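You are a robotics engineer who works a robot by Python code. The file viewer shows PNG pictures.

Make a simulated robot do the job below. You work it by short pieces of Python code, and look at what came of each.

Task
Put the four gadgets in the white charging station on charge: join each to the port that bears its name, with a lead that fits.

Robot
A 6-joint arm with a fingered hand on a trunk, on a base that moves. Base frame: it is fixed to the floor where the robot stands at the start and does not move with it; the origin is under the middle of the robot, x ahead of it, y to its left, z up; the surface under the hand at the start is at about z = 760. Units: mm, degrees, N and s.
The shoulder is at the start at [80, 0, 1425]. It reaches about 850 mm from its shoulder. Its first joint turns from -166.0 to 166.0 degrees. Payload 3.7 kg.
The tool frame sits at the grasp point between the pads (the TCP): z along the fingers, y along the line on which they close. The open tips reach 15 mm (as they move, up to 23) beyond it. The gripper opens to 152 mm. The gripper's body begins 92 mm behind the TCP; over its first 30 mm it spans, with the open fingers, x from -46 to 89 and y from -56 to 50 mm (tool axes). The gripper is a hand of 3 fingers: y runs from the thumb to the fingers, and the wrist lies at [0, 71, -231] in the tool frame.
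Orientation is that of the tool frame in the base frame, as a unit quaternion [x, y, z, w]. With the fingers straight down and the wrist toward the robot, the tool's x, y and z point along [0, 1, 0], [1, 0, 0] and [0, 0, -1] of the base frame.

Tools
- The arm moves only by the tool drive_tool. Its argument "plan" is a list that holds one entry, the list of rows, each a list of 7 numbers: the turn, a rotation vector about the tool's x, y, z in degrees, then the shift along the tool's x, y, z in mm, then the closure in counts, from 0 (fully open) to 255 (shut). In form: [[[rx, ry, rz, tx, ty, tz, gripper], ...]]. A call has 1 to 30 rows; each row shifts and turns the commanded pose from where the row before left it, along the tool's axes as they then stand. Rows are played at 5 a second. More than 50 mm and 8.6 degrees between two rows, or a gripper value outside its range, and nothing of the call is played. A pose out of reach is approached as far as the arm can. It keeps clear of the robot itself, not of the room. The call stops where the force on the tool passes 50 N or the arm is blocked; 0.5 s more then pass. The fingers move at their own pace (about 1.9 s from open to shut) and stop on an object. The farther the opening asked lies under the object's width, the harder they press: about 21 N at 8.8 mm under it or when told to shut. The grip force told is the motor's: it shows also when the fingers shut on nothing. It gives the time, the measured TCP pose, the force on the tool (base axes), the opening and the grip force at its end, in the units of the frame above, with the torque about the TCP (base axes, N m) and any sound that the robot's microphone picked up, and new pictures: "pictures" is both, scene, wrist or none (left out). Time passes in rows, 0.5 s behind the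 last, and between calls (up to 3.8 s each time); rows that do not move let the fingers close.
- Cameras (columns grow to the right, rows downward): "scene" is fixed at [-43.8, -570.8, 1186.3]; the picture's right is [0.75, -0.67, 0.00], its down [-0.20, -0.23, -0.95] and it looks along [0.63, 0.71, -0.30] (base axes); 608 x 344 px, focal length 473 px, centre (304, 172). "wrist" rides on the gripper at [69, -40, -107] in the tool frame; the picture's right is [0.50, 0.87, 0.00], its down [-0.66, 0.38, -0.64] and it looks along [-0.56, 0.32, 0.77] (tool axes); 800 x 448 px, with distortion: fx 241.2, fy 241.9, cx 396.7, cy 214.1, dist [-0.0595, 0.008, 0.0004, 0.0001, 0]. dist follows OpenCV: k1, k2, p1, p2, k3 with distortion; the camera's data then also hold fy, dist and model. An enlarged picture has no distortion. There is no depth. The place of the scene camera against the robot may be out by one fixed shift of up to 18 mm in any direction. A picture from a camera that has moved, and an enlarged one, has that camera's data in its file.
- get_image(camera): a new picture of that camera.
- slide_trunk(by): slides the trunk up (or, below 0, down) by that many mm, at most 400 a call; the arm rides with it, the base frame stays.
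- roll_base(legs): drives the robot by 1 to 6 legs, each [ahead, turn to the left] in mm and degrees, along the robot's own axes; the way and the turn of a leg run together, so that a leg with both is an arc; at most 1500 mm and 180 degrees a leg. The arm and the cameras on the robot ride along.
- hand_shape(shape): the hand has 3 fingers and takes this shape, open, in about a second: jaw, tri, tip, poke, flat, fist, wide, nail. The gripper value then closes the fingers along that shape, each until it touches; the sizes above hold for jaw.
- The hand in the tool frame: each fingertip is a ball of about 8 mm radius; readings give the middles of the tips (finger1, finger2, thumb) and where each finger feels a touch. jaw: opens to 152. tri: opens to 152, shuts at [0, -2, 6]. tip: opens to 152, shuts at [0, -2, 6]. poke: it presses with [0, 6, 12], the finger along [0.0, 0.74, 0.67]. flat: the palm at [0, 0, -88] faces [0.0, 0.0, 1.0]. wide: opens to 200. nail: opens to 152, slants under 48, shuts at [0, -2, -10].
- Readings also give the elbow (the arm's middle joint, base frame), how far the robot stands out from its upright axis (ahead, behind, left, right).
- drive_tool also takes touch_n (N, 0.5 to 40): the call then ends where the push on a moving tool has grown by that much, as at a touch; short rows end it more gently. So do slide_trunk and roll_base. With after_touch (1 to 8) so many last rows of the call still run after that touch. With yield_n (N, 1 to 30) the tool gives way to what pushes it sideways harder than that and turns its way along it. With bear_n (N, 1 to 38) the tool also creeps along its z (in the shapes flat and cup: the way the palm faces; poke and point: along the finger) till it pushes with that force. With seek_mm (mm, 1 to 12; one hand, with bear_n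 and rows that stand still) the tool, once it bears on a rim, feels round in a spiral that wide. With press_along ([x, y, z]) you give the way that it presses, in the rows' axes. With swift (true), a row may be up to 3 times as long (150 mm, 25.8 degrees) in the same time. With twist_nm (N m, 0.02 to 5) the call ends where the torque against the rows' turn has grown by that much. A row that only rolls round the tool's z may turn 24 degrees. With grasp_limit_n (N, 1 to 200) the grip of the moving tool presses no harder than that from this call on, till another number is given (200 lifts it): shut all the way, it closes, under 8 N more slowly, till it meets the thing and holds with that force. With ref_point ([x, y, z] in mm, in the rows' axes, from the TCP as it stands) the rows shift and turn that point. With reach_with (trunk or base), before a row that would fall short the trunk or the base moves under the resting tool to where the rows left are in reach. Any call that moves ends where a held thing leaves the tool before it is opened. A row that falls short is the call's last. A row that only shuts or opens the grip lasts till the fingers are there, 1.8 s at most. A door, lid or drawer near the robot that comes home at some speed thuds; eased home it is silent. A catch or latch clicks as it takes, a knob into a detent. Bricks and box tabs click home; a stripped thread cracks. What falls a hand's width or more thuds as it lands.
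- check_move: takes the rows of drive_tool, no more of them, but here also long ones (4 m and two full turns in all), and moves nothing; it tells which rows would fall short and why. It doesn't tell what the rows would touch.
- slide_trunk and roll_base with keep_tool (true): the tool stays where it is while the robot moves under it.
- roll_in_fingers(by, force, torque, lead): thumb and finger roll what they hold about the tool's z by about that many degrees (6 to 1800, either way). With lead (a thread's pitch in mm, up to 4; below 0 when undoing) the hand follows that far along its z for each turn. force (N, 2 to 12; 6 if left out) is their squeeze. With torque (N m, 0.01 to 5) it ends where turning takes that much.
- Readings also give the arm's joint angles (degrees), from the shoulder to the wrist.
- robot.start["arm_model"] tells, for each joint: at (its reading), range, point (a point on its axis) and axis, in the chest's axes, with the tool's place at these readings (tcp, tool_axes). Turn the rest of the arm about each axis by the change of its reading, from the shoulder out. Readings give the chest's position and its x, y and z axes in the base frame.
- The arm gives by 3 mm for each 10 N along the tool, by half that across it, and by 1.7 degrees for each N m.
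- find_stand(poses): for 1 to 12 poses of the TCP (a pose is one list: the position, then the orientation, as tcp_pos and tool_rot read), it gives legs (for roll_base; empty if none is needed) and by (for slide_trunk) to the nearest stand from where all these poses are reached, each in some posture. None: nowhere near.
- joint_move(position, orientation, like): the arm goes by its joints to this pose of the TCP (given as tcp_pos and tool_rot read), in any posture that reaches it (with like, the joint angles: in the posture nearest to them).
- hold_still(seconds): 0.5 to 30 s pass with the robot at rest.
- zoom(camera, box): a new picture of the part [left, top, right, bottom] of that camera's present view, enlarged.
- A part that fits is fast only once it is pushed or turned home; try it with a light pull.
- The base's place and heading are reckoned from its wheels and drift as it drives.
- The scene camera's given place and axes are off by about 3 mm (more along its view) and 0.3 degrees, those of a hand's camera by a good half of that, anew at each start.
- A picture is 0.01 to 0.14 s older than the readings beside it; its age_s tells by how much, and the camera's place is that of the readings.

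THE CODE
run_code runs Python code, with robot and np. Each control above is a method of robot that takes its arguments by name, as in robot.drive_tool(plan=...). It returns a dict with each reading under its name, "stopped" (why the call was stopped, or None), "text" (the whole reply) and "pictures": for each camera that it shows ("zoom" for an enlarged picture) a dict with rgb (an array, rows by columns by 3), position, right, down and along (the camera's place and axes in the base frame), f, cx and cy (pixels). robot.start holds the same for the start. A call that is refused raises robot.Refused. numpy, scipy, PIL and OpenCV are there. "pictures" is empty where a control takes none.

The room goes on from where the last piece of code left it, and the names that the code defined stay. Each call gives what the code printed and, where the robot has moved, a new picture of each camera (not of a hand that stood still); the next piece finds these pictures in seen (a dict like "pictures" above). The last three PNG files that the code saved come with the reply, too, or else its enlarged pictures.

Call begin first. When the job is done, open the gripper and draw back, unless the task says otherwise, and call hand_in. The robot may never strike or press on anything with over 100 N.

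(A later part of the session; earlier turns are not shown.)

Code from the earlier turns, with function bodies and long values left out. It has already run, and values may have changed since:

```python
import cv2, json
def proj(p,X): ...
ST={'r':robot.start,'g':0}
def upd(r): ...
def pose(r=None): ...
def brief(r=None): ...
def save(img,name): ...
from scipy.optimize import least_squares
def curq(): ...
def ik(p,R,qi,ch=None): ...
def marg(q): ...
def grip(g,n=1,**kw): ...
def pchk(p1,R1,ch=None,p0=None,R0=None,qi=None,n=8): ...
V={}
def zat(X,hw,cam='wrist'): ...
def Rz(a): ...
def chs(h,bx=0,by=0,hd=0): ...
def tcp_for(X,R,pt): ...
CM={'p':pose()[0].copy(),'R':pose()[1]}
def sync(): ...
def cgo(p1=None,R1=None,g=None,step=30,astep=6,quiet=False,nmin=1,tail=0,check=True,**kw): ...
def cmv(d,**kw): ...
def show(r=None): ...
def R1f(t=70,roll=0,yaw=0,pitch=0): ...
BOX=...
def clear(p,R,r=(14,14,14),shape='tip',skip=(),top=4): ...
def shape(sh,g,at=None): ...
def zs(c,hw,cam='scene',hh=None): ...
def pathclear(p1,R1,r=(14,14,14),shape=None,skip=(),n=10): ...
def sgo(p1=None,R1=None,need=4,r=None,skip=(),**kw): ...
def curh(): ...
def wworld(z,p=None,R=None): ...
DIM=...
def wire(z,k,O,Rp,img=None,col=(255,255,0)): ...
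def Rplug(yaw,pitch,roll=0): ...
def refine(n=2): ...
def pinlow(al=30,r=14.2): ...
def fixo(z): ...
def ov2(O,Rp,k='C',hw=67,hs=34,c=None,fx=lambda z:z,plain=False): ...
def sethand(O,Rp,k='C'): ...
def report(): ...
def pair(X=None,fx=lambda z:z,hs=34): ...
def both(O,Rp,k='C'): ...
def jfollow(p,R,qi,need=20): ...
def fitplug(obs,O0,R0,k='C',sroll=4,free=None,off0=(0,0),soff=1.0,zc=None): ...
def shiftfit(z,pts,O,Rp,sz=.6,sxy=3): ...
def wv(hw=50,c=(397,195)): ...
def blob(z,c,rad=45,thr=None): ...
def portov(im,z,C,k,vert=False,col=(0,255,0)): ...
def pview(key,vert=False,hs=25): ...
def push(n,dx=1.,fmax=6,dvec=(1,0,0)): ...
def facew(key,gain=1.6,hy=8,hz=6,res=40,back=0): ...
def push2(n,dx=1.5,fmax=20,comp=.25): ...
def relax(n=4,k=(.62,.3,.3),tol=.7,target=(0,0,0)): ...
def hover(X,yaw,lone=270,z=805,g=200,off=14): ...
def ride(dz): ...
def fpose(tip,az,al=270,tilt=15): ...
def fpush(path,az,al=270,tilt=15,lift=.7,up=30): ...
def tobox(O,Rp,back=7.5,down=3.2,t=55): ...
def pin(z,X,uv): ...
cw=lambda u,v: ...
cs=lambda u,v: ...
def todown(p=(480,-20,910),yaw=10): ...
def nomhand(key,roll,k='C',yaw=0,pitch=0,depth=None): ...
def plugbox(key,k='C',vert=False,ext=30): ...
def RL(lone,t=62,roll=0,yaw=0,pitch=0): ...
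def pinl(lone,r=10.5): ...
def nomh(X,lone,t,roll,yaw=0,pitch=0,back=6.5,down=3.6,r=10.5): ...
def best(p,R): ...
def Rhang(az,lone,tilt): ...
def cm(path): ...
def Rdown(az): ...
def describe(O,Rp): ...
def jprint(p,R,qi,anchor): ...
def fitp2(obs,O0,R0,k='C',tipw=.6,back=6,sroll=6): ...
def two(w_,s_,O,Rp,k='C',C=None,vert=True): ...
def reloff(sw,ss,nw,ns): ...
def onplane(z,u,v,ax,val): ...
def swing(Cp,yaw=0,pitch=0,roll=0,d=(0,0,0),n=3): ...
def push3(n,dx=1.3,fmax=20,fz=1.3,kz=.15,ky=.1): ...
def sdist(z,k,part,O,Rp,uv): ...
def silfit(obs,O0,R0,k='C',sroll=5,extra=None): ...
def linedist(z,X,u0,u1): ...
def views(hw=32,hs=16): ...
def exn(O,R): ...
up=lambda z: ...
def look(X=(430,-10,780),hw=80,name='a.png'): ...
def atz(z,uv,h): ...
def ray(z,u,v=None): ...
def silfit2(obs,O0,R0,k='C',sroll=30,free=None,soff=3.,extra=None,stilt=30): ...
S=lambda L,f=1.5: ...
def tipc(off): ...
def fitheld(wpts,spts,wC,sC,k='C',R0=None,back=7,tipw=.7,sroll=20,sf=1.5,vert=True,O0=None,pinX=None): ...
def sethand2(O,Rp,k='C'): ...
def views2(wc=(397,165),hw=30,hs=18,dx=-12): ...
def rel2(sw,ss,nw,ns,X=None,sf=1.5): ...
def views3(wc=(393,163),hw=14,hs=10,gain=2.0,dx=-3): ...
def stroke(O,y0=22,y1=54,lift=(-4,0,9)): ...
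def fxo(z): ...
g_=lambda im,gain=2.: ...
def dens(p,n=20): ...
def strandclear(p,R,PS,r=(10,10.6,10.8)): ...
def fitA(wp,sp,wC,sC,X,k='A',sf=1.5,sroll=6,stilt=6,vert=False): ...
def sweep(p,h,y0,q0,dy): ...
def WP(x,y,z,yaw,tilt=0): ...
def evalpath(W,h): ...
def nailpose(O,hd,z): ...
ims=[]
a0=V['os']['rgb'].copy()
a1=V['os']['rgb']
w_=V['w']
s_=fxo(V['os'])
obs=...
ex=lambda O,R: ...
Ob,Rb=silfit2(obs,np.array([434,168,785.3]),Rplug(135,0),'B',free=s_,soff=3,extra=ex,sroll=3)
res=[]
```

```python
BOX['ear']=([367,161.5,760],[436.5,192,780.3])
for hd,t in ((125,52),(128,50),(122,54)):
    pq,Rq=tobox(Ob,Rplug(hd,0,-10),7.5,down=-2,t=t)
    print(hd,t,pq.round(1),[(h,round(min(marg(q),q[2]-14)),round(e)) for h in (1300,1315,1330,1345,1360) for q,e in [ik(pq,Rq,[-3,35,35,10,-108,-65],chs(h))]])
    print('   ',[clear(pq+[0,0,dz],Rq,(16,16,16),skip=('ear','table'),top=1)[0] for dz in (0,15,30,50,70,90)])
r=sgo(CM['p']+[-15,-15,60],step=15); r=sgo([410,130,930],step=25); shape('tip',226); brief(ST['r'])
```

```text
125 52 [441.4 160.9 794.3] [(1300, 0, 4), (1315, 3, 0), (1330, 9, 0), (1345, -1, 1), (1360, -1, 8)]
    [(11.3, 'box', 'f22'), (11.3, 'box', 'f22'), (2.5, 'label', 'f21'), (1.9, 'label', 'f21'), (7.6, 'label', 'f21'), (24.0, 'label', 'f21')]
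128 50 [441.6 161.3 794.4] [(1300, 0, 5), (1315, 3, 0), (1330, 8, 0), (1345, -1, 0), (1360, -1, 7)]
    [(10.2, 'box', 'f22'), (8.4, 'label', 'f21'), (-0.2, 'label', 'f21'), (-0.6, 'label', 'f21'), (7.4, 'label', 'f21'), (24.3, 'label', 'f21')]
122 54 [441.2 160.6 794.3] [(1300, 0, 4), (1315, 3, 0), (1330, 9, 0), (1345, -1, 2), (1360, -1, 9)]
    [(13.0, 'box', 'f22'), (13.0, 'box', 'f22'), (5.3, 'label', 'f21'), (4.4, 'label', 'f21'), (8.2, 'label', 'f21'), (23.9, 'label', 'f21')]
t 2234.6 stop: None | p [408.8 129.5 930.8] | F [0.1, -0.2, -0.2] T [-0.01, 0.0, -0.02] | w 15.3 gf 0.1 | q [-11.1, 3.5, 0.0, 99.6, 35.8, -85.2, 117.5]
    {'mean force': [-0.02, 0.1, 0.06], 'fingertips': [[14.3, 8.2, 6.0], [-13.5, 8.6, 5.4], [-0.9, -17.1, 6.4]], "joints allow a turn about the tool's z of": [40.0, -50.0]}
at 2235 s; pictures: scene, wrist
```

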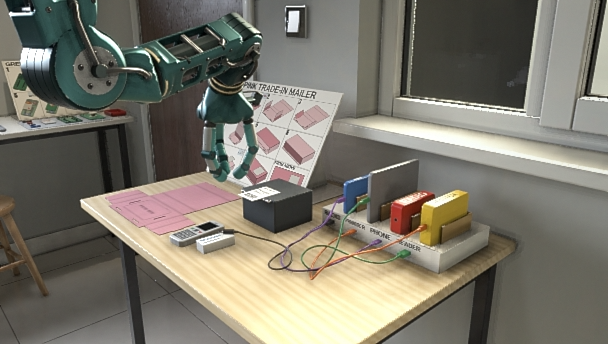

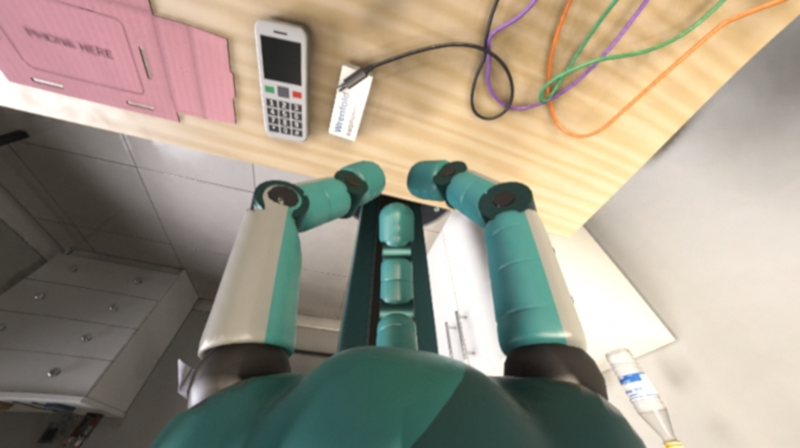

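```python
Rhand=Rplug(122,0,-11)
def gripat(O,Rpl,Rh,back,down,t):
    d=Rpl.apply([1,0,0]); Rq=Rh*R1f(t,0); return tcp_for(O-back*d-[0,0,down],Rq,pinlow(r=11)),Rq
pq,Rq=gripat(Ob,Rplug(136,0),Rhand,7.,-2.,53)
print(pq,[(h,round(min(marg(q),q[2]-14)),round(e)) for h in (1310,1320,1330,1340,1350) for q,e in [ik(pq,Rq,[-3,35,35,10,-108,-65],chs(h))]])
top=pq+[-12,-10,curh()-1330]
print(curh(),top,[clear(pq+[-12,-10,dz],Rq,(16,16,16),skip=('ear','table'),top=1)[0] for dz in (15,30,50,70,90)])
q=jprint(top,Rq,[-3,35,35,10,-108,-65],np.array([604,83,781]))
```

```text
[442.34 162.29 794.34] [(1310, 1, 0), (1320, 4, 0), (1330, 8, 0), (1340, 12, 0), (1350, -1, 1)]
1473.9 [430.34 152.29 938.24] [(22.3, 'label', 'f21'), (17.4, 'label', 'f21'), (17.2, 'label', 'f21'), (20.7, 'label', 'f21'), (32.4, 'label', 'f21')]
goal [  -4.   33.   44.   11. -111.  -76.] 4.768977590984894e-13
[408. 128. 930.] z [-0. -0. -1.] gap [-0.72  0.69  0.  ] lead 250 [(103.0, 'label', 'th0')]
[449. 107. 916.] z [ 0.17 -0.1  -0.98] gap [-0.9  0.4 -0.2] lead 207 [(78.5, 'label', 'th0')]
[486.  99. 908.] z [ 0.34 -0.09 -0.94] gap [-0.94  0.03 -0.34] lead 174 [(65.4, 'label', 'th1')]
[512. 104. 903.] z [ 0.44  0.02 -0.9 ] gap [-0.84 -0.33 -0.42] lead 154 [(54.7, 'box', 'th0')]
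[525. 119. 900.] z [ 0.47  0.19 -0.86] gap [-0.63 -0.62 -0.47] lead 147 [(44.0, 'box', 'th0')]
[521. 137. 899.] z [ 0.39  0.39 -0.84] gap [-0.33 -0.79 -0.52] lead 154 [(37.4, 'label', 'th0')]
[501. 152. 903.] z [ 0.21  0.57 -0.79] gap [-0.   -0.81 -0.59] lead 174 [(34.9, 'label', 'th0')]
[469. 158. 916.] z [-0.04  0.7  -0.72] gap [ 0.27 -0.68 -0.68] lead 205 [(49.6, 'label', 'f20')]
[430. 152. 938.] z [-0.33  0.74 -0.59] gap [ 0.45 -0.43 -0.78] lead 244 [(81.7, 'label', 'f21')]
at 2235 s; pictures: none, as the robot has not moved
```

```python
jfollow(top,Rq,[-3,35,35,10,-108,-65],need=25)
r=cgo(top,Rq,quiet=True,tail=2,check=False); print(pose()[0])
ride(-115); refine(1); brief(ST['r']); print(curh())
look((440,150,800),45); V['w']=wworld(zat(Ob,70)); save(g_(V['w']['rgb'],1.4),'b.png')
```

```text
jpath [  -4.   33.   44.   11. -111.  -76.] (((32.2, 'label', 'th0'), 192, [516.0, 143.0, 900.0]), 165, 899.0)
q [  -3.4   32.2   45.3   10.9 -111.5  -76.5] miss [-1.  -0.1 -0.6] []
[431.3 152.4 938.9]
refine [ 0.23  0.   -0.27] [ 0. -0. -0.]
t 2245.1 stop: None | p [430.9 152.7 824.2] | F [0.7, 0.3, 0.5] T [-0.01, -0.01, 0.0] | w 15.9 gf 0.0 | q [-3.7, 33.2, 0.0, 43.6, 10.5, -111.2, -76.6]
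    {'fingertips': [[14.3, 8.2, 6.0], [-14.6, 7.9, 5.6], [-0.9, -17.1, 6.4]], "joints allow a turn about the tool's z of": [10.0, -100.0]}
1359.9
at 2245 s; pictures: scene, wrist, a.png, b.png
```

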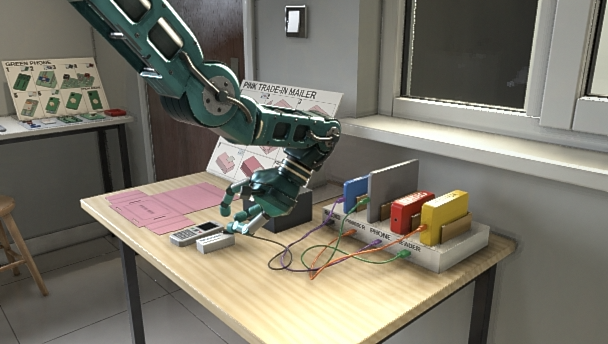

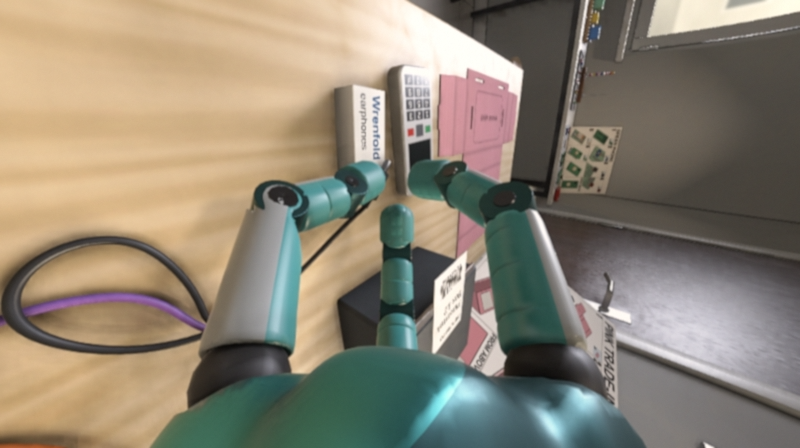

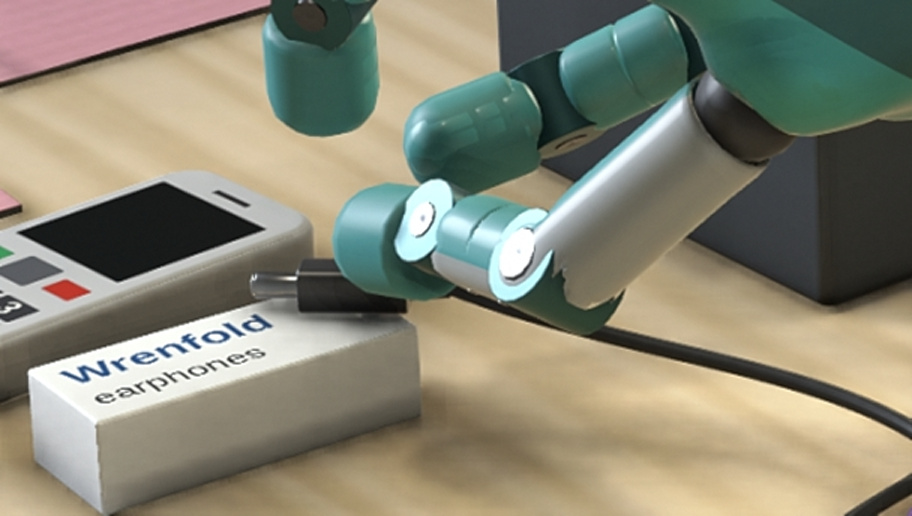

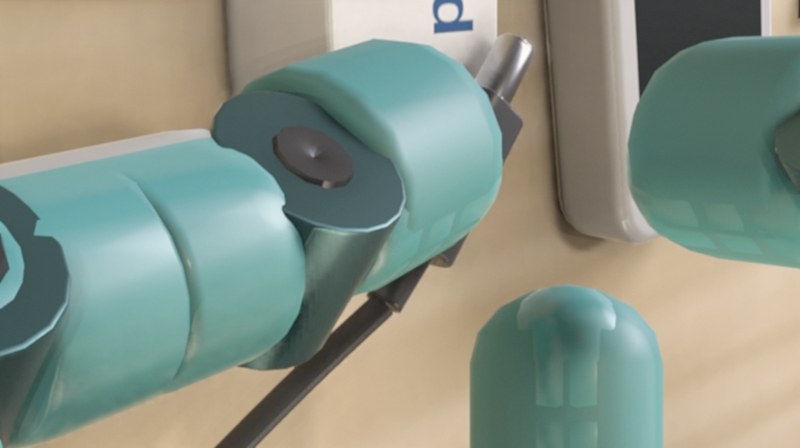

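```python
r=upd(robot.slide_trunk(by=-14)); sync()
print(pchk(pq+[0,0,13],Rq))
r=cgo(pq+[0,0,13],Rq,step=3,quiet=True,tail=2,touch_n=2); refine(1); brief(ST['r']); print(curh())
look((437,165,790),26); V['w']=wworld(zat(Ob,50)); save(g_(V['w']['rgb'],1.6),'b.png')
```

```text
(array([  -4.71,   38.27,   32.46,   10.98, -104.9 ,  -76.73]), np.float64(5.005982439807184), np.float64(3.676520165369767e-12))
refine [ 0.4  -0.96  0.39] [ 0.14 -0.24  0.25]
t 2248.8 stop: None | p [442.6 161.3 807.9] | F [-0.5, 0.7, -0.2] T [0.0, 0.01, 0.0] | w 15.9 gf 0.0 | q [-4.7, 37.8, 0.0, 33.9, 11.0, -105.7, -76.9]
    {'fingertips': [[14.3, 8.2, 6.0], [-14.6, 7.9, 5.6], [-0.9, -17.1, 6.4]], "joints allow a turn about the tool's z of": [0.0, -100.0]}
1346.4
at 2249 s; pictures: scene, wrist, a.png, b.png
```

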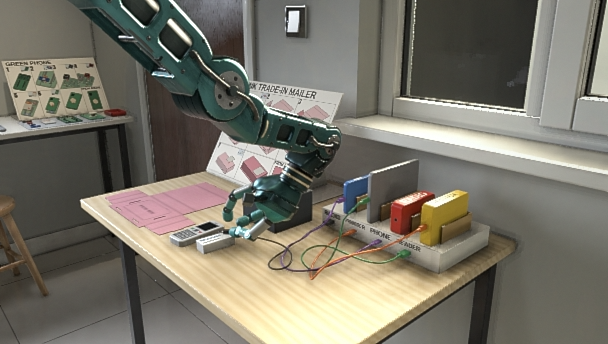

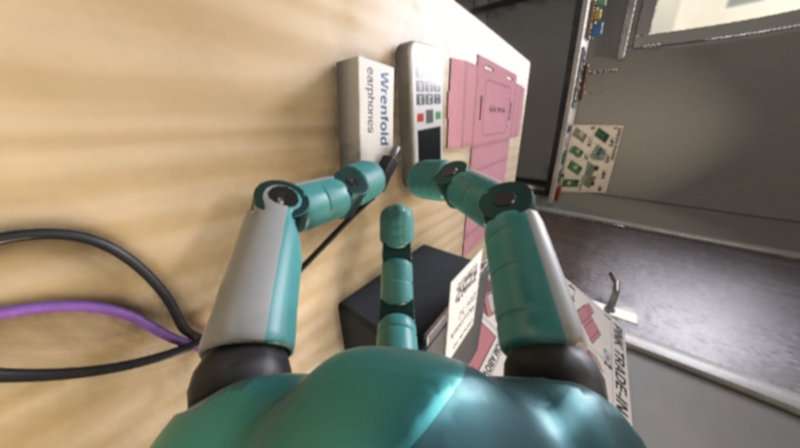

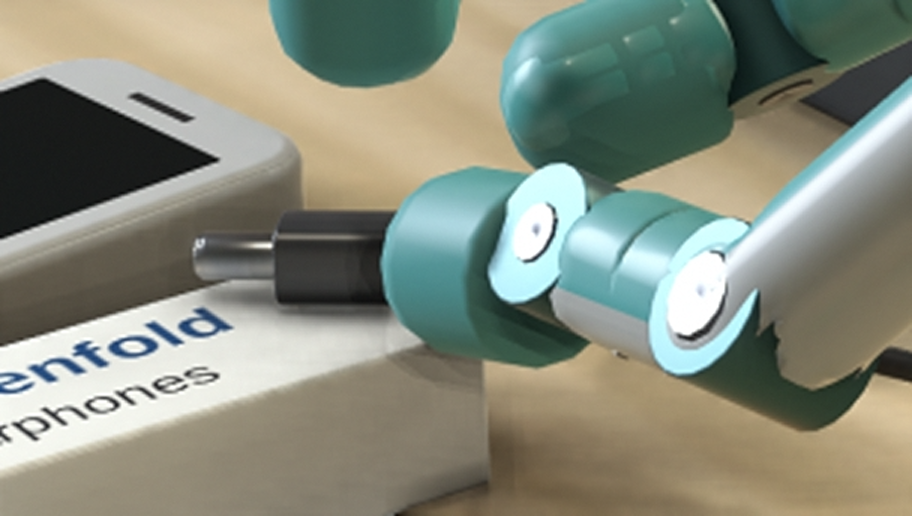

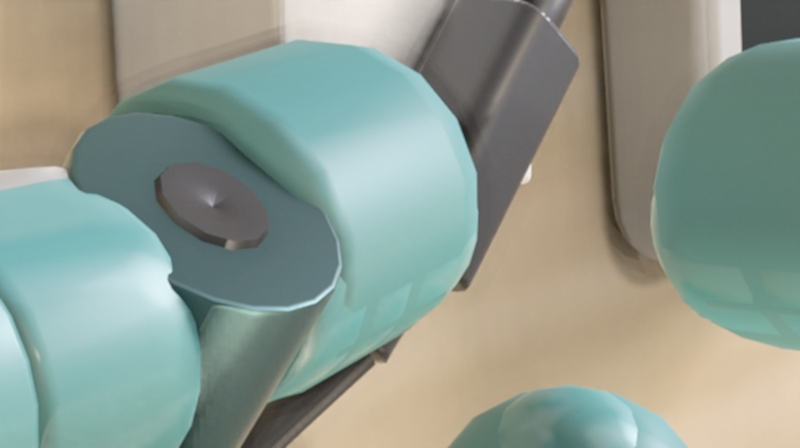

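```python
def tipsw(): return [CM['p']+CM['R'].apply(t) for t in ST['r']['fingertips']]
def balls(img,z,r=8):
    for X_ in tipsw():
        u=proj(z,X_); rad=r*z['f']/((X_-z['position'])@z['along']); cv2.circle(img,tuple((u*16).astype(int)),int(rad*16),(255,0,255),1,cv2.LINE_AA,4)
    return img
def ovb(O,Rp,s_=None,gain=1.5):
    w_=V['w']; s_=s_ or fxo(V['os'])
    a=balls(wire(w_,'B',O,Rp,img=g_(w_['rgb'],gain)),w_); b=balls(wire(s_,'B',O,Rp,img=g_(s_['rgb'],gain)),s_)
    save(np.vstack([a,cv2.resize(b,(800,452),interpolation=cv2.INTER_CUBIC)]),'a.png')
w_=V['w']; s_=fxo(V['os'])
obs=[(w_,0,uv) for uv in [(418,66),(455,2),(578,58),(525,175),(467,289),(455,291)]]+[(w_,2,uv) for uv in [(386,361),(398,340)]]+[(w_,1,uv) for uv in [(572,0),(560,26)]]
obs+=[(s_,0,(uv[0]/1.5,uv[1]/1.5)) for uv in [(290,212),(380,212),(275,260),(285,303),(380,304)]]+[(s_,1,(uv[0]/1.5,uv[1]/1.5)) for uv in [(193,258),(205,234),(205,280)]]
ex=lambda O,R:[R.apply([1,0,0])[2]*22/.3]
O2,R2=silfit2(obs,Ob,Rplug(136,0),'B',free=s_,soff=1.0,extra=ex,sroll=3); print(R2.as_euler('ZYX',degrees=True))
ovb(O2,R2,V['os2']); print([R2.inv().apply(t-O2).round(1) for t in tipsw()])
```

```text
res [ 0.21 -0.08 -0.11  0.03 -0.07 -0.    0.01  0.    0.08  0.15 -0.15 -0.07 -0.43 -0.15 -0.12  0.45 -0.07 -0.01  0.03] off [-0.92  0.61]
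O [441.3 171.1 782.7] axis [-0.74  0.67  0.01] wide az -132.2
[137.72  -0.59   9.3 ]
[array([ 7.4,  9.7, 33.2]), array([-12.4,  -5.8,  19. ]), array([-4.8, 19.4,  8.2])]
at 2249 s; pictures: a.png
```

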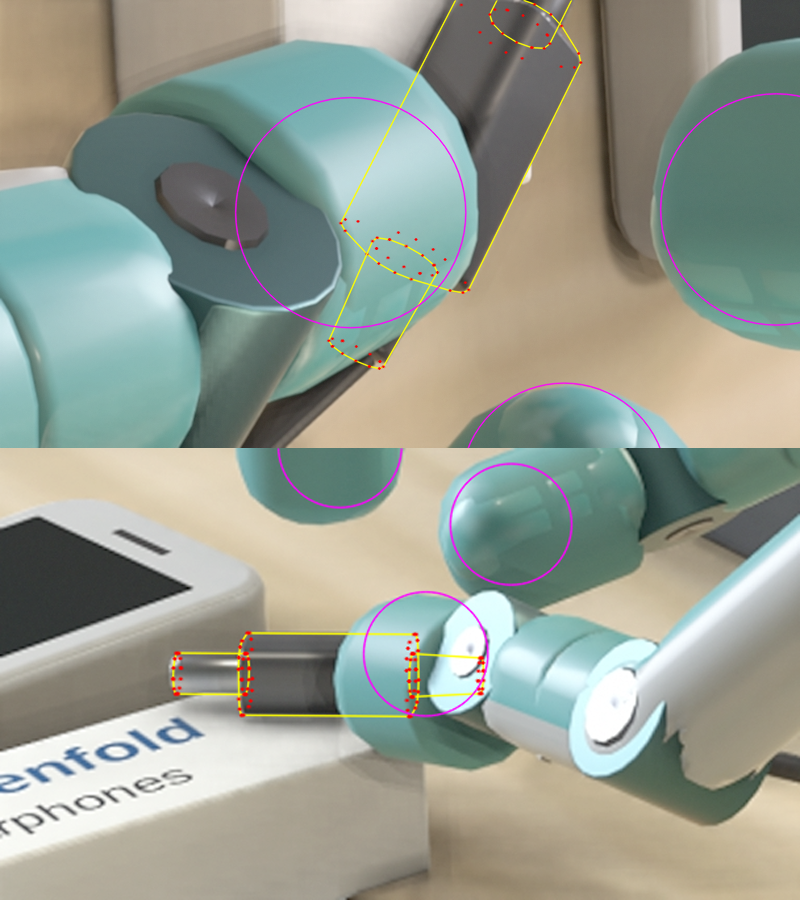

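```python
ex=lambda O,R:[(O[2]-785.3)/.2,R.apply([1,0,0])[2]*22/.3]
O2,R2=silfit2([o for o in obs if o[0] is w_],Ob,Rplug(136,0),'B',extra=ex,sroll=3); print(R2.as_euler('ZYX',degrees=True))
Rl=Rplug(R2.as_euler('ZYX',degrees=True)[0],0)
print([Rl.inv().apply(t-O2).round(1) for t in tipsw()], [t.round(1) for t in tipsw()])
# the lead
for uv in [(372,368),(320,405),(265,443)]:
    print([atz(w_,uv,h).round(1) for h in (785,783,781)])
print([atz(w_,uv,780.3).round(1) for uv in [(530,182),(285,0),(285,35)]])
```

```text
res [ 0.07 -0.2  -0.39 -0.05 -0.1   0.09  0.04  0.03  0.08  0.16  0.02 -0.  ] off [0. 0.]
O [440.3 168.5 785.3] axis [-0.73  0.69 -0.01] wide az -133.3
[136.7    0.32  -2.18]
[array([ 8. ,  1.7, 31.8]), array([-11.4, -11.7,  15.1]), array([-4.2, 15.1,  8.6])] [array([433.3, 172.8, 817.1]), array([456.6, 169.2, 800.4]), array([433. , 154.6, 793.8])]
[array([448.6, 164.4, 785. ]), array([449.5, 166.3, 783. ]), array([450.4, 168.3, 781. ])]
[array([450.1, 158.6, 785. ]), array([451. , 160.4, 783. ]), array([451.9, 162.3, 781. ])]
[array([451.4, 152.8, 785. ]), array([452.4, 154.5, 783. ]), array([453.3, 156.2, 781. ])]
[array([439. , 189.7, 780.3]), array([420.2, 162.4, 780.3]), array([422.8, 162.1, 780.3])]
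at 2249 s; pictures: none, as the robot has not moved
```

```python
EB=dict(c=np.array([437.7,160.8,780.3]),R=Rz(-4))
def dbox(X_):
    q=EB['R'].inv().apply(X_-EB['c']); return np.linalg.norm([max(q[0],0),max(-q[1],0),max(q[2],0)])
def tipsat(p,R,r,z=5.5): return [p+R.apply([r*np.cos(np.radians(a)),r*np.sin(np.radians(a)),z]) for a in (30,150,270)]
for hd,t,ro in ((122,53,11),(128,48,8),(131,48,10),(133,45,8)):
  for back,down in ((7,-2),(7,-4),(8,-3)):
    p,R=gripat(O2,Rl,Rplug(hd,0,-ro),back,down,t)
    T=tipsat(p,R,10.3); b=max((round(min(marg(q),q[2]-14) if e<.5 else -e,1),h) for h in range(1300,1380,10) for q,e in [ik(p,R,curq(),chs(h))])
    print(hd,t,ro,back,down,[Rl.inv().apply(x-O2).round(1).tolist() for x in T],'box',[round(dbox(tipsat(p,R,r_)[2]),1) for r_ in (16.5,13,10.3)],b,clear(p,R,(16.5,)*3,skip=('ear',),top=1)[0])
```

```text
122 53 11 7 -2 [[3.2, -0.2, 14.1], [-8.6, -8.6, 3.7], [-4.2, 8.3, 0.3]] box [np.float64(5.9), np.float64(4.9), np.float64(5.4)] (np.float64(12.6), 1340) (9.7, 'box', 'f22')
122 53 11 7 -4 [[3.2, -0.2, 16.1], [-8.6, -8.6, 5.7], [-4.2, 8.3, 2.3]] box [np.float64(6.7), np.float64(6.5), np.float64(7.3)] (np.float64(12.3), 1340) (9.7, 'box', 'f22')
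122 53 11 8 -3 [[2.2, -0.2, 15.1], [-9.6, -8.6, 4.7], [-5.2, 8.3, 1.3]] box [np.float64(6.8), np.float64(6.0), np.float64(6.6)] (np.float64(12.7), 1340) (9.0, 'box', 'f22')
128 48 8 7 -2 [[4.1, -0.1, 13.3], [-7.7, -8.8, 3.2], [-5.1, 8.6, 0.7]] box [np.float64(7.4), np.float64(6.0), np.float64(6.0)] (np.float64(8.3), 1330) (6.5, 'box', 'f22')
128 48 8 7 -4 [[4.1, -0.1, 15.3], [-7.7, -8.8, 5.2], [-5.1, 8.6, 2.7]] box [np.float64(8.3), np.float64(7.6), np.float64(7.9)] (np.float64(10.4), 1340) (6.5, 'box', 'f22')
128 48 8 8 -3 [[3.1, -0.1, 14.3], [-8.7, -8.8, 4.2], [-6.1, 8.6, 1.7]] box [np.float64(8.4), np.float64(7.2), np.float64(7.3)] (np.float64(8.1), 1330) (6.0, 'box', 'f22')
131 48 10 7 -2 [[4.1, 0.9, 13.2], [-7.3, -8.8, 3.5], [-5.5, 8.7, 0.4]] box [np.float64(7.6), np.float64(6.0), np.float64(5.9)] (np.float64(9.3), 1340) (5.7, 'box', 'f22')
131 48 10 7 -4 [[4.1, 0.9, 15.2], [-7.3, -8.8, 5.5], [-5.5, 8.7, 2.4]] box [np.float64(8.4), np.float64(7.5), np.float64(7.8)] (np.float64(11.7), 1340) (5.7, 'box', 'f22')
131 48 10 8 -3 [[3.1, 0.9, 14.2], [-8.3, -8.8, 4.5], [-6.5, 8.7, 1.4]] box [np.float64(8.5), np.float64(7.2), np.float64(7.2)] (np.float64(9.5), 1340) (5.1, 'box', 'f22')
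133 45 8 7 -2 [[4.6, 0.8, 12.7], [-7.0, -8.9, 3.1], [-5.8, 8.8, 0.7]] box [np.float64(8.2), np.float64(6.5), np.float64(6.3)] (np.float64(11.8), 1340) (4.5, 'box', 'f22')
133 45 8 7 -4 [[4.6, 0.8, 14.7], [-7.0, -8.9, 5.1], [-5.8, 8.8, 2.7]] box [np.float64(9.1), np.float64(8.0), np.float64(8.1)] (np.float64(11.7), 1340) (4.5, 'box', 'f22')
133 45 8 8 -3 [[3.6, 0.8, 13.7], [-8.0, -8.9, 4.1], [-6.8, 8.8, 1.7]] box [np.float64(9.2), np.float64(7.7), np.float64(7.6)] (np.float64(12.0), 1340) (4.1, 'box', 'f22')
at 2249 s; pictures: none, as the robot has not moved
```

```python
HD,T_,RO=125,50,9
p,R=gripat(O2,Rl,Rplug(HD,0,-RO),7.5,-4.2,T_); print(p,CM['p'],[(h,round(min(marg(q),q[2]-14)),round(e)) for h in (1330,1335,1340,1345) for q,e in [ik(p,R,curq(),chs(h))]])
r=cgo([p[0],p[1],CM['p'][2]],R,step=2,astep=2,quiet=True,tail=1,check=False); brief(r)
dz=1337-curh(); r=upd(robot.slide_trunk(by=dz,touch_n=2)); print(r['stopped'],r['tcp_pos']); CM['p']=CM['p']+[0,0,dz]
r=cgo(p,R,step=1,quiet=True,tail=3,touch_n=2,check=False); brief(r); print(CM['p'],curh())
look((437,165,790),26,'c.png'); V['w']=wworld(zs([395,180],55,'wrist')); ovb(O2,Rl)
```

```text
[444.96 162.43 796.8 ] [442.73 161.33 807.73] [(1330, 7, 0), (1335, 9, 0), (1340, 12, 0), (1345, 6, 0)]
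t 2249.8 stop: None | p [446.9 160.8 807.4] | F [-0.2, 0.9, -0.2] T [-0.02, 0.03, -0.02] | w 15.9 gf 0.1 | q [-6.5, 41.4, 0.0, 28.2, 7.6, -104.3, -76.2]
    {'fingertips': [[14.3, 8.2, 6.0], [-14.6, 7.9, 5.6], [-0.9, -17.1, 6.4]], "joints allow a turn about the tool's z of": [0.0, -110.0]}
None [446.6, 162.6, 796.6]
t 2252.2 stop: None | p [445.  161.3 795.3] | F [0.8, -1.0, -0.1] T [-0.01, 0.03, -0.03] | w 15.9 gf 0.1 | q [-6.5, 41.7, 0.0, 27.3, 7.6, -103.8, -76.3]
    {'mean force': [-0.05, 0.02, -0.03], 'fingertips': [[14.3, 8.2, 6.0], [-14.6, 7.9, 5.6], [-0.9, -17.1, 6.4]], "joints allow a turn about the tool's z of": [0.0, -110.0]}
[444.96 162.43 796.8 ] 1335.0
at 2252 s; pictures: scene, wrist, c.png, a.png
```

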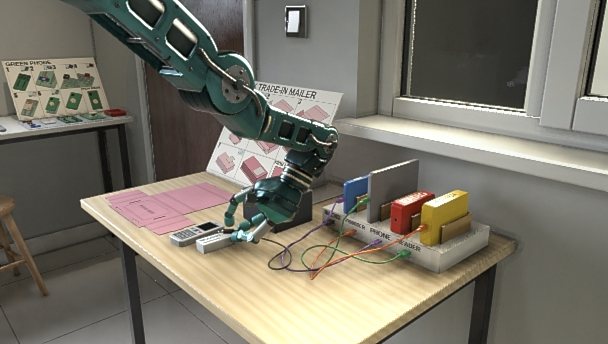

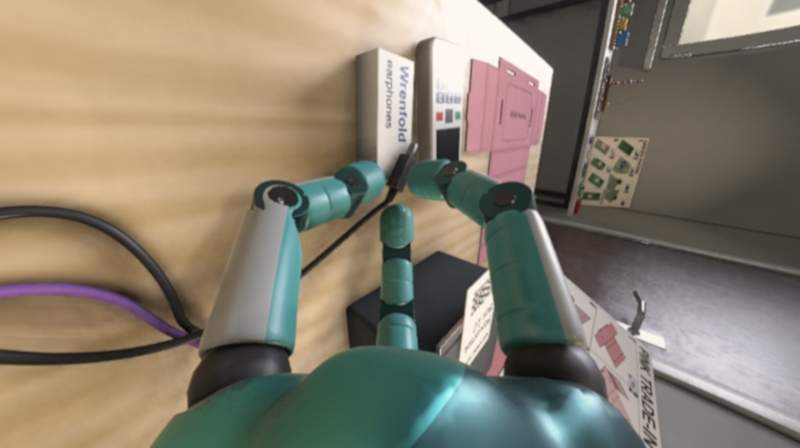

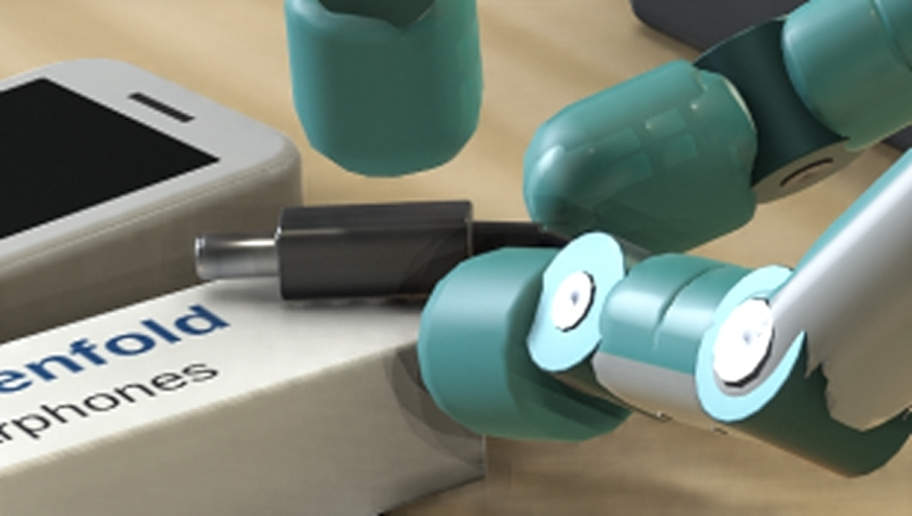

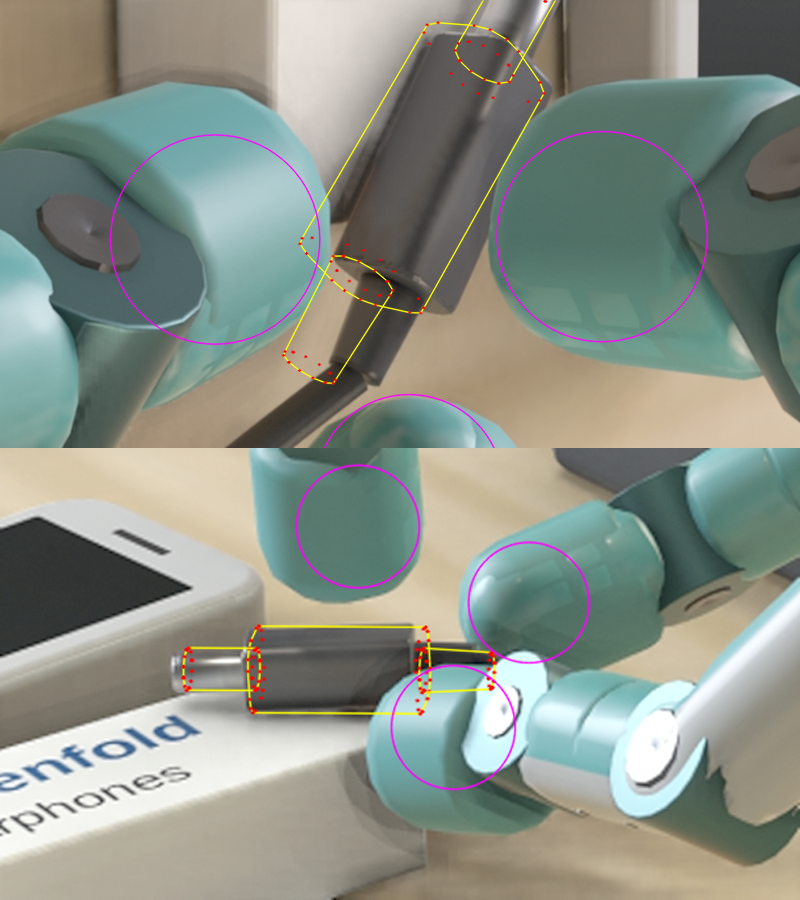

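```python
r=cmv([0,0,2],step=1,quiet=True,tail=3); print(r['tcp_pos'],CM['p'])
P3=[np.array(upd(robot.hold_still(seconds=.5))['tcp_pos']) for _ in range(1)]; print(P3)
look((437,165,790),26,'c.png'); V['w']=wworld(zs([395,180],60,'wrist')); save(g_(V['w']['rgb'],1.6),'b.png')
```

```text
[445.2, 161.0, 797.7] [444.96 162.43 798.8 ]
[array([445.2, 161. , 797.8])]
at 2254 s; pictures: scene, wrist, c.png, b.png
```

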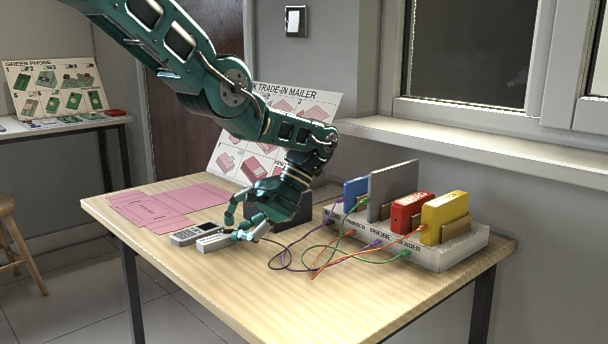

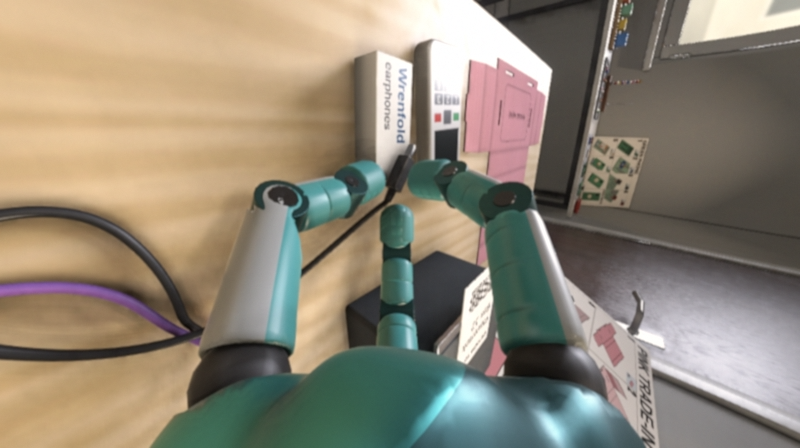

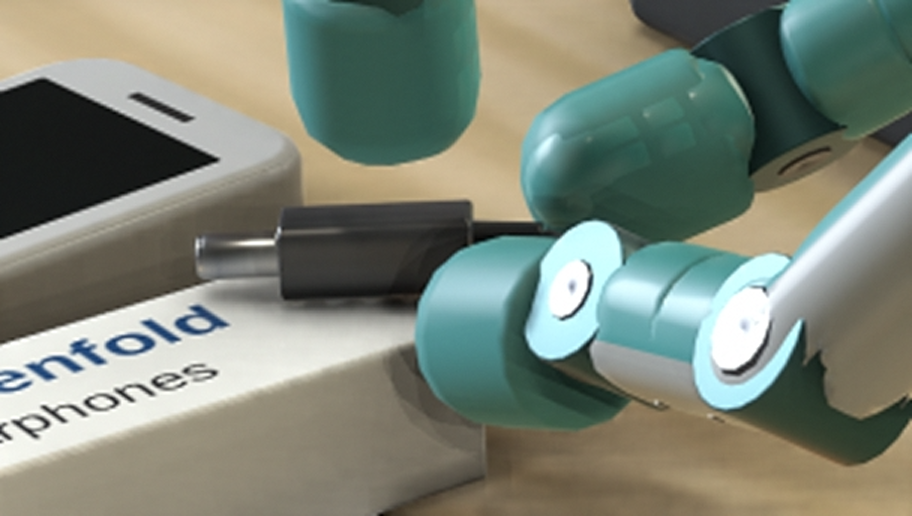

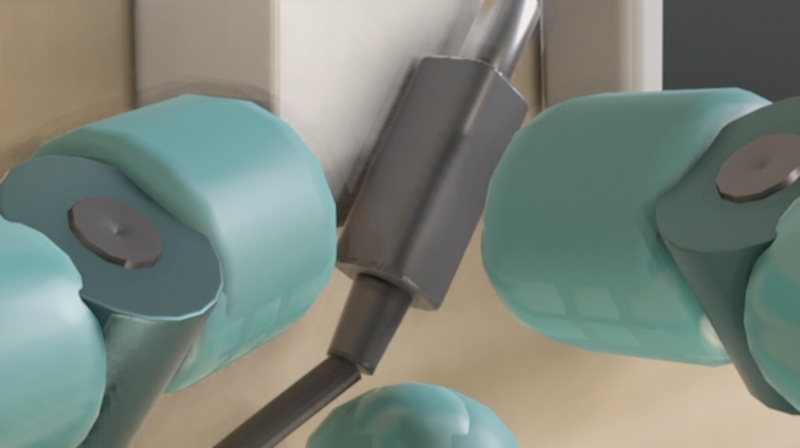

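```python
w_=V['w']
obs=[(w_,0,uv) for uv in [(421,60),(380,158),(337,262),(415,306),(437,309),(480,215),(527,104),(440,56)]]+[(w_,2,uv) for uv in [(329,351),(372,375),(352,285),(407,312)]]+[(w_,1,uv) for uv in [(460,55),(484,0),(512,78),(540,14)]]
ex=lambda O,R:[(O[2]-785.8)/.5,R.apply([1,0,0])[2]*22/.3]
O2,R2=silfit2(obs,O2,Rplug(140,0),'B',extra=ex,sroll=5); print(R2.as_euler('ZYX',degrees=True))
Rl=Rplug(R2.as_euler('ZYX',degrees=True)[0],0)
print([Rl.inv().apply(t-O2).round(1) for t in tipsw()], [Rl.inv().apply(t-O2).round(1) for t in tipsat(CM['p'],CM['R'],10.3)])
ovb(O2,R2)
```

```text
res [ 0.14 -0.24 -0.27 -0.12 -0.14 -0.34 -0.34 -0.31 -0.11 -0.06  0.14  0.13 -0.04  0.06  0.13  0.07  0.03  0.06] off [0. 0.]
O [442.8 174.5 784.3] axis [-0.79  0.61 -0.03] wide az -128.0
[142.03   1.71   1.41]
[array([ 5.9,  5.1, 23.2]), array([-14.9,  -6.3,   6.6]), array([-6.5, 20.4,  1.2])] [array([ 1.5,  5.7, 18.8]), array([-11.1,  -1.6,   8.5]), array([-6. , 15.2,  5.7])]
at 2254 s; pictures: a.png
```

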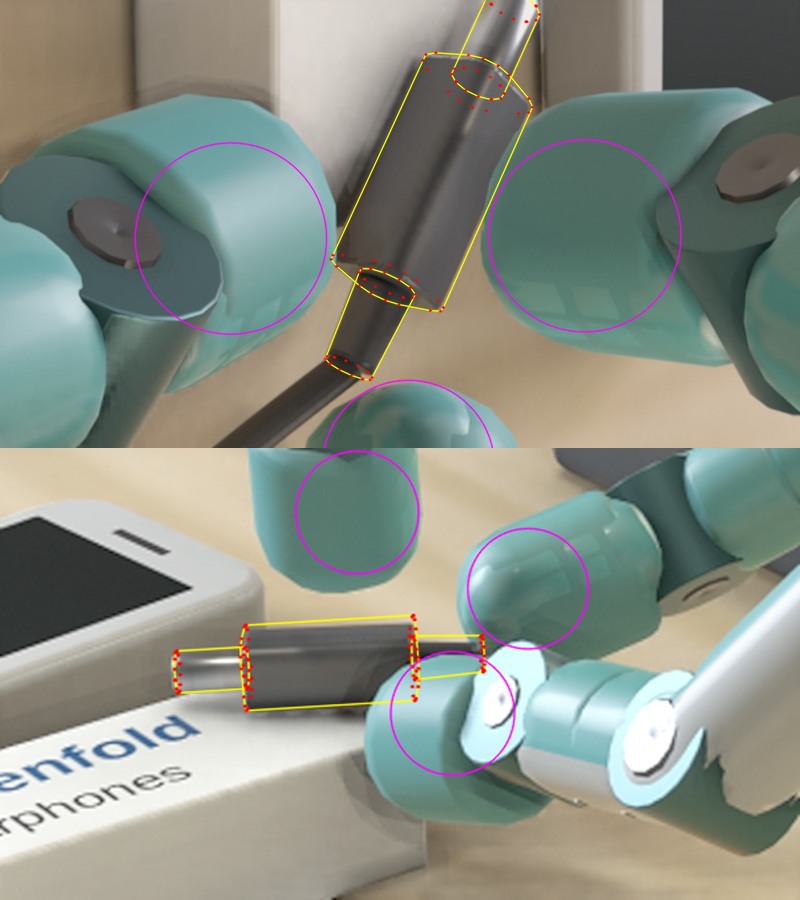

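```python
D0=dict(DIM['B'])
def fitdims(obs,O0,hd,zoff=0.5):
    def f(x):
        DIM['B'].update(W=x[3],H=x[3],r=x[4],L=x[5],c0=x[6],c1=x[7],mw=x[8],mh=x[8])
        O=np.array([x[0],x[1],780.3+zoff+x[3]/2]); R=Rplug(x[2],0)
        return np.r_[[sdist(z,'B',pt,O,R,uv)/.1 for z,pt,uv in obs],(x[4]-1.6)/.5,(x[8]-5.5)/.3]
    x0=np.array([O0[0],O0[1],hd,9.2,1.6,22,2.8,2.4,5.5])
    jac=lambda x:np.array([(f(x+np.eye(9)[i]*.02)-f(x-np.eye(9)[i]*.02))/.04 for i in range(9)]).T
    s=least_squares(f,x0,jac=jac); f(s.x); print(s.x.round(2),(s.fun*.1).round(2)); return s.x
for zo in (1.5,-.5,.5): x=fitdims(obs,O2,141,zo)
```

```text
[442.23 172.4  143.86   8.84   1.83  21.2    3.05   2.24   5.5 ] [ 0.26 -0.08 -0.14  0.13  0.01 -0.13 -0.1   0.08 -0.03  0.03 -0.    0.   -0.11 -0.02  0.09  0.03  0.05 -0.  ]
[442.87 174.41 143.86   9.     1.84  21.61   3.1    2.3    5.57] [ 0.26 -0.08 -0.15  0.13  0.01 -0.13 -0.1   0.08 -0.03  0.03 -0.    0.   -0.11 -0.01  0.1   0.03  0.05  0.02]
[442.55 173.4  143.86   8.92   1.83  21.4    3.07   2.27   5.53] [ 0.26 -0.08 -0.15  0.13  0.01 -0.13 -0.1   0.08 -0.03  0.03 -0.    0.   -0.11 -0.02  0.1   0.03  0.05  0.01]
at 2254 s; pictures: none, as the robot has not moved
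```

```python
DIM['B'].update(W=9,H=9,r=1.8,L=21.7,c0=3.05,c1=2.3,mw=5.5,mh=5.5)
O2=np.array([442.8,174.2,784.8]); Rl=Rplug(143,0)
w2=wworld(zs([380,130],70,'wrist')); save(g_(w2['rgb'],1.3),'b.png')
EB=dict(c=np.array([438.5,162.5,780.3]),R=Rz(-3))
for hd,t,ro in ((120,48,6),(123,45,6),(125,50,9),(126,42,5),(128,45,8)):
  for back,down in ((5.5,-4.2),):
    p,R=gripat(O2,Rl,Rplug(hd,0,-ro),back,down,t)
    T=tipsat(p,R,11.); b=max((round(min(marg(q),q[2]-14) if e<.5 else -e,1),h) for h in range(1300,1380,5) for q,e in [ik(p,R,curq(),chs(h))])
    print(hd,t,ro,p.round(1),[Rl.inv().apply(x-O2).round(1).tolist() for x in T],'box',[round(float(dbox(tipsat(p,R,r_)[2])),1) for r_ in (16.5,13,11)],b,clear(p,R,(14,)*3,skip=('ear',),top=2))
```

```text
120 48 6 [446.5 170.5 796.4] [[5.5, -3.3, 16.1], [-8.9, -8.9, 4.9], [-1.5, 8.5, 2.9]] box [4.8, 6.5, 7.4] (np.float64(11.0), 1345) [(8.5, 'box', 'f22'), (16.3, 'table', 'th0')]
123 45 6 [446.3 170.8 796.4] [[6.2, -3.0, 15.5], [-8.4, -9.1, 4.8], [-1.9, 8.7, 2.9]] box [5.0, 6.5, 7.4] (np.float64(11.6), 1350) [(7.5, 'box', 'f22'), (12.2, 'label', 'f22')]
125 50 9 [446.4 170.  796.3] [[5.5, -1.6, 16.4], [-8.1, -9.1, 5.4], [-2.2, 8.8, 2.4]] box [4.1, 5.9, 6.9] (np.float64(11.1), 1335) [(5.9, 'box', 'f22'), (13.8, 'label', 'f22')]
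126 42 5 [446.2 171.1 796.4] [[6.8, -2.8, 14.8], [-8.0, -9.2, 4.7], [-2.4, 8.9, 3.0]] box [5.4, 6.7, 7.5] (np.float64(10.7), 1350) [(6.0, 'box', 'f22'), (7.3, 'label', 'f22')]
128 45 8 [446.2 170.5 796.4] [[6.5, -1.6, 15.4], [-7.6, -9.3, 5.2], [-2.7, 9.0, 2.5]] box [4.7, 6.1, 7.1] (np.float64(11.6), 1350) [(5.3, 'box', 'f22'), (7.6, 'label', 'f22')]
at 2254 s; pictures: b.png
```

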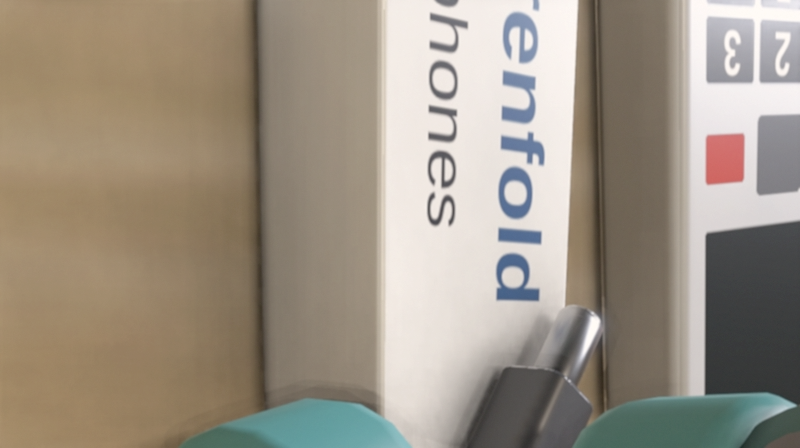

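```python
for uv,hs in [((350,368),(785,784)),((290,406),(784,782,780)),((228,445),(783,781,779))]:
    print([atz(w_,uv,h).round(1).tolist() for h in hs])
wraw=wworld(seen['wrist']); print([atz(wraw,(303,270),h).round(1).tolist() for h in (780,777,774)])
Lm=np.array([454.5,158.5,783.5])
for hd,t,ro in ((115,48,8),(118,45,8),(120,48,10),(122,45,8),(122,50,12)):
    R=Rplug(hd,0,-ro)*R1f(t,0); p=tcp_for(Lm-[0,0,1.0],R,pinlow(r=12))
    b=max((round(min(marg(q),q[2]-14) if e<.5 else -e,1),h) for h in range(1290,1380,5) for q,e in [ik(p,R,curq(),chs(h))])
    print(hd,t,ro,p.round(1),[x.round(1).tolist() for x in tipsat(p,R,16.5)],'box',[round(float(dbox(tipsat(p,R,r_)[2])),1) for r_ in (16.5,13,10)],b,clear(p,R,(16.5,)*3,skip=('ear',),top=2))
```

```text
[[449.8, 168.7, 785.0], [450.2, 169.7, 784.0]]
[[452.2, 162.0, 784.0], [453.0, 163.8, 782.0], [453.9, 165.6, 780.0]]
[[454.5, 155.3, 783.0], [455.4, 157.0, 781.0], [456.3, 158.7, 779.0]]
[[474.7, 112.7, 780.0], [476.6, 114.0, 777.0], [478.5, 115.3, 774.0]]
115 48 8 [453.4 158.3 790.2] [[445.9, 171.5, 798.7], [468.1, 163.6, 782.5], [442.4, 151.6, 778.5]] box [11.6, 10.5, 10.3] (np.float64(13.6), 1355) [(5.4, 'box', 'f22'), (8.5, 'table', 'th0')]
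118 45 8 [453.2 158.6 790.2] [[445.0, 171.8, 797.9], [467.8, 164.2, 782.6], [442.8, 150.9, 778.6]] box [12.4, 11.1, 10.7] (np.float64(13.8), 1360) [(3.7, 'box', 'f22'), (8.5, 'table', 'th0')]
120 48 10 [453.2 158.1 790.2] [[444.3, 170.4, 798.6], [467.6, 164.7, 783.0], [443.2, 150.7, 778.0]] box [12.7, 11.5, 11.0] (np.float64(13.9), 1350) [(2.8, 'box', 'f22'), (8.1, 'table', 'th0')]
122 45 8 [453.2 158.5 790.2] [[444.0, 171.1, 797.9], [467.4, 165.1, 782.6], [443.4, 150.1, 778.6]] box [13.3, 11.9, 11.3] (np.float64(13.6), 1350) [(1.9, 'box', 'f22'), (8.5, 'table', 'th0')]
122 50 12 [453.1 157.7 790.1] [[443.7, 169.2, 799.0], [467.3, 165.2, 783.5], [443.6, 150.4, 777.5]] box [13.1, 11.8, 11.3] (np.float64(13.5), 1340) [(2.0, 'box', 'f22'), (7.6, 'table', 'th0')]
at 2254 s; pictures: none, as the robot has not moved
```

```python
Lm=np.array([455.5,153.8,782.3]); HD,T_,RO=112,52,7
R=Rplug(HD,0,-RO)*R1f(T_,0); p=tcp_for(Lm,R,pinlow(r=11))
print(p,[(h,round(min(marg(q),q[2]-14)),round(e)) for h in (1330,1335,1340,1345,1350) for q,e in [ik(p,R,curq(),chs(h))]],clear(p,R,(16.5,)*3,skip=('ear',),top=3),curh())
pm=np.array([p[0],p[1],CM['p'][2]]); print(pchk(pm,R),pathclear(pm,R,(16.5,)*3,skip=('ear',)))
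r=cgo(pm,R,step=2,astep=2,quiet=True,tail=2,touch_n=2,check=False); brief(r)
look((445,158,790),26,'c.png'); V['w']=wworld(zs([390,185],60,'wrist')); ovb(O2,Rl)
```

```text
[454.87 152.95 789.66] [(1330, 7, 0), (1335, 9, 0), (1340, 12, 0), (1345, 7, 0), (1350, -1, 1)] [(8.2, 'table', 'th0'), (9.0, 'table', 'th1'), (10.0, 'box', 'f22')] 1335.0
(array([  -2.33,   36.39,   37.5 ,   13.85, -109.43,  -66.93]), np.float64(5.566365096856444), np.float64(3.7659150498691083e-13)) (6.0, 'box', 'f22', np.float64(0.5))
t 2255.8 stop: None | p [455.1 153.8 796.7] | F [-0.3, -0.3, 0.4] T [-0.02, 0.02, -0.02] | w 15.9 gf 0.1 | q [-2.3, 36.9, 0.0, 35.8, 14.0, -108.3, -67.2]
    {'mean force': [-0.17, -0.13, 0.31], 'fingertips': [[14.3, 8.2, 6.0], [-14.6, 7.9, 5.6], [-0.9, -17.1, 6.4]], "joints allow a turn about the tool's z of": [10.0, -110.0]}
at 2256 s; pictures: scene, wrist, c.png, a.png
```

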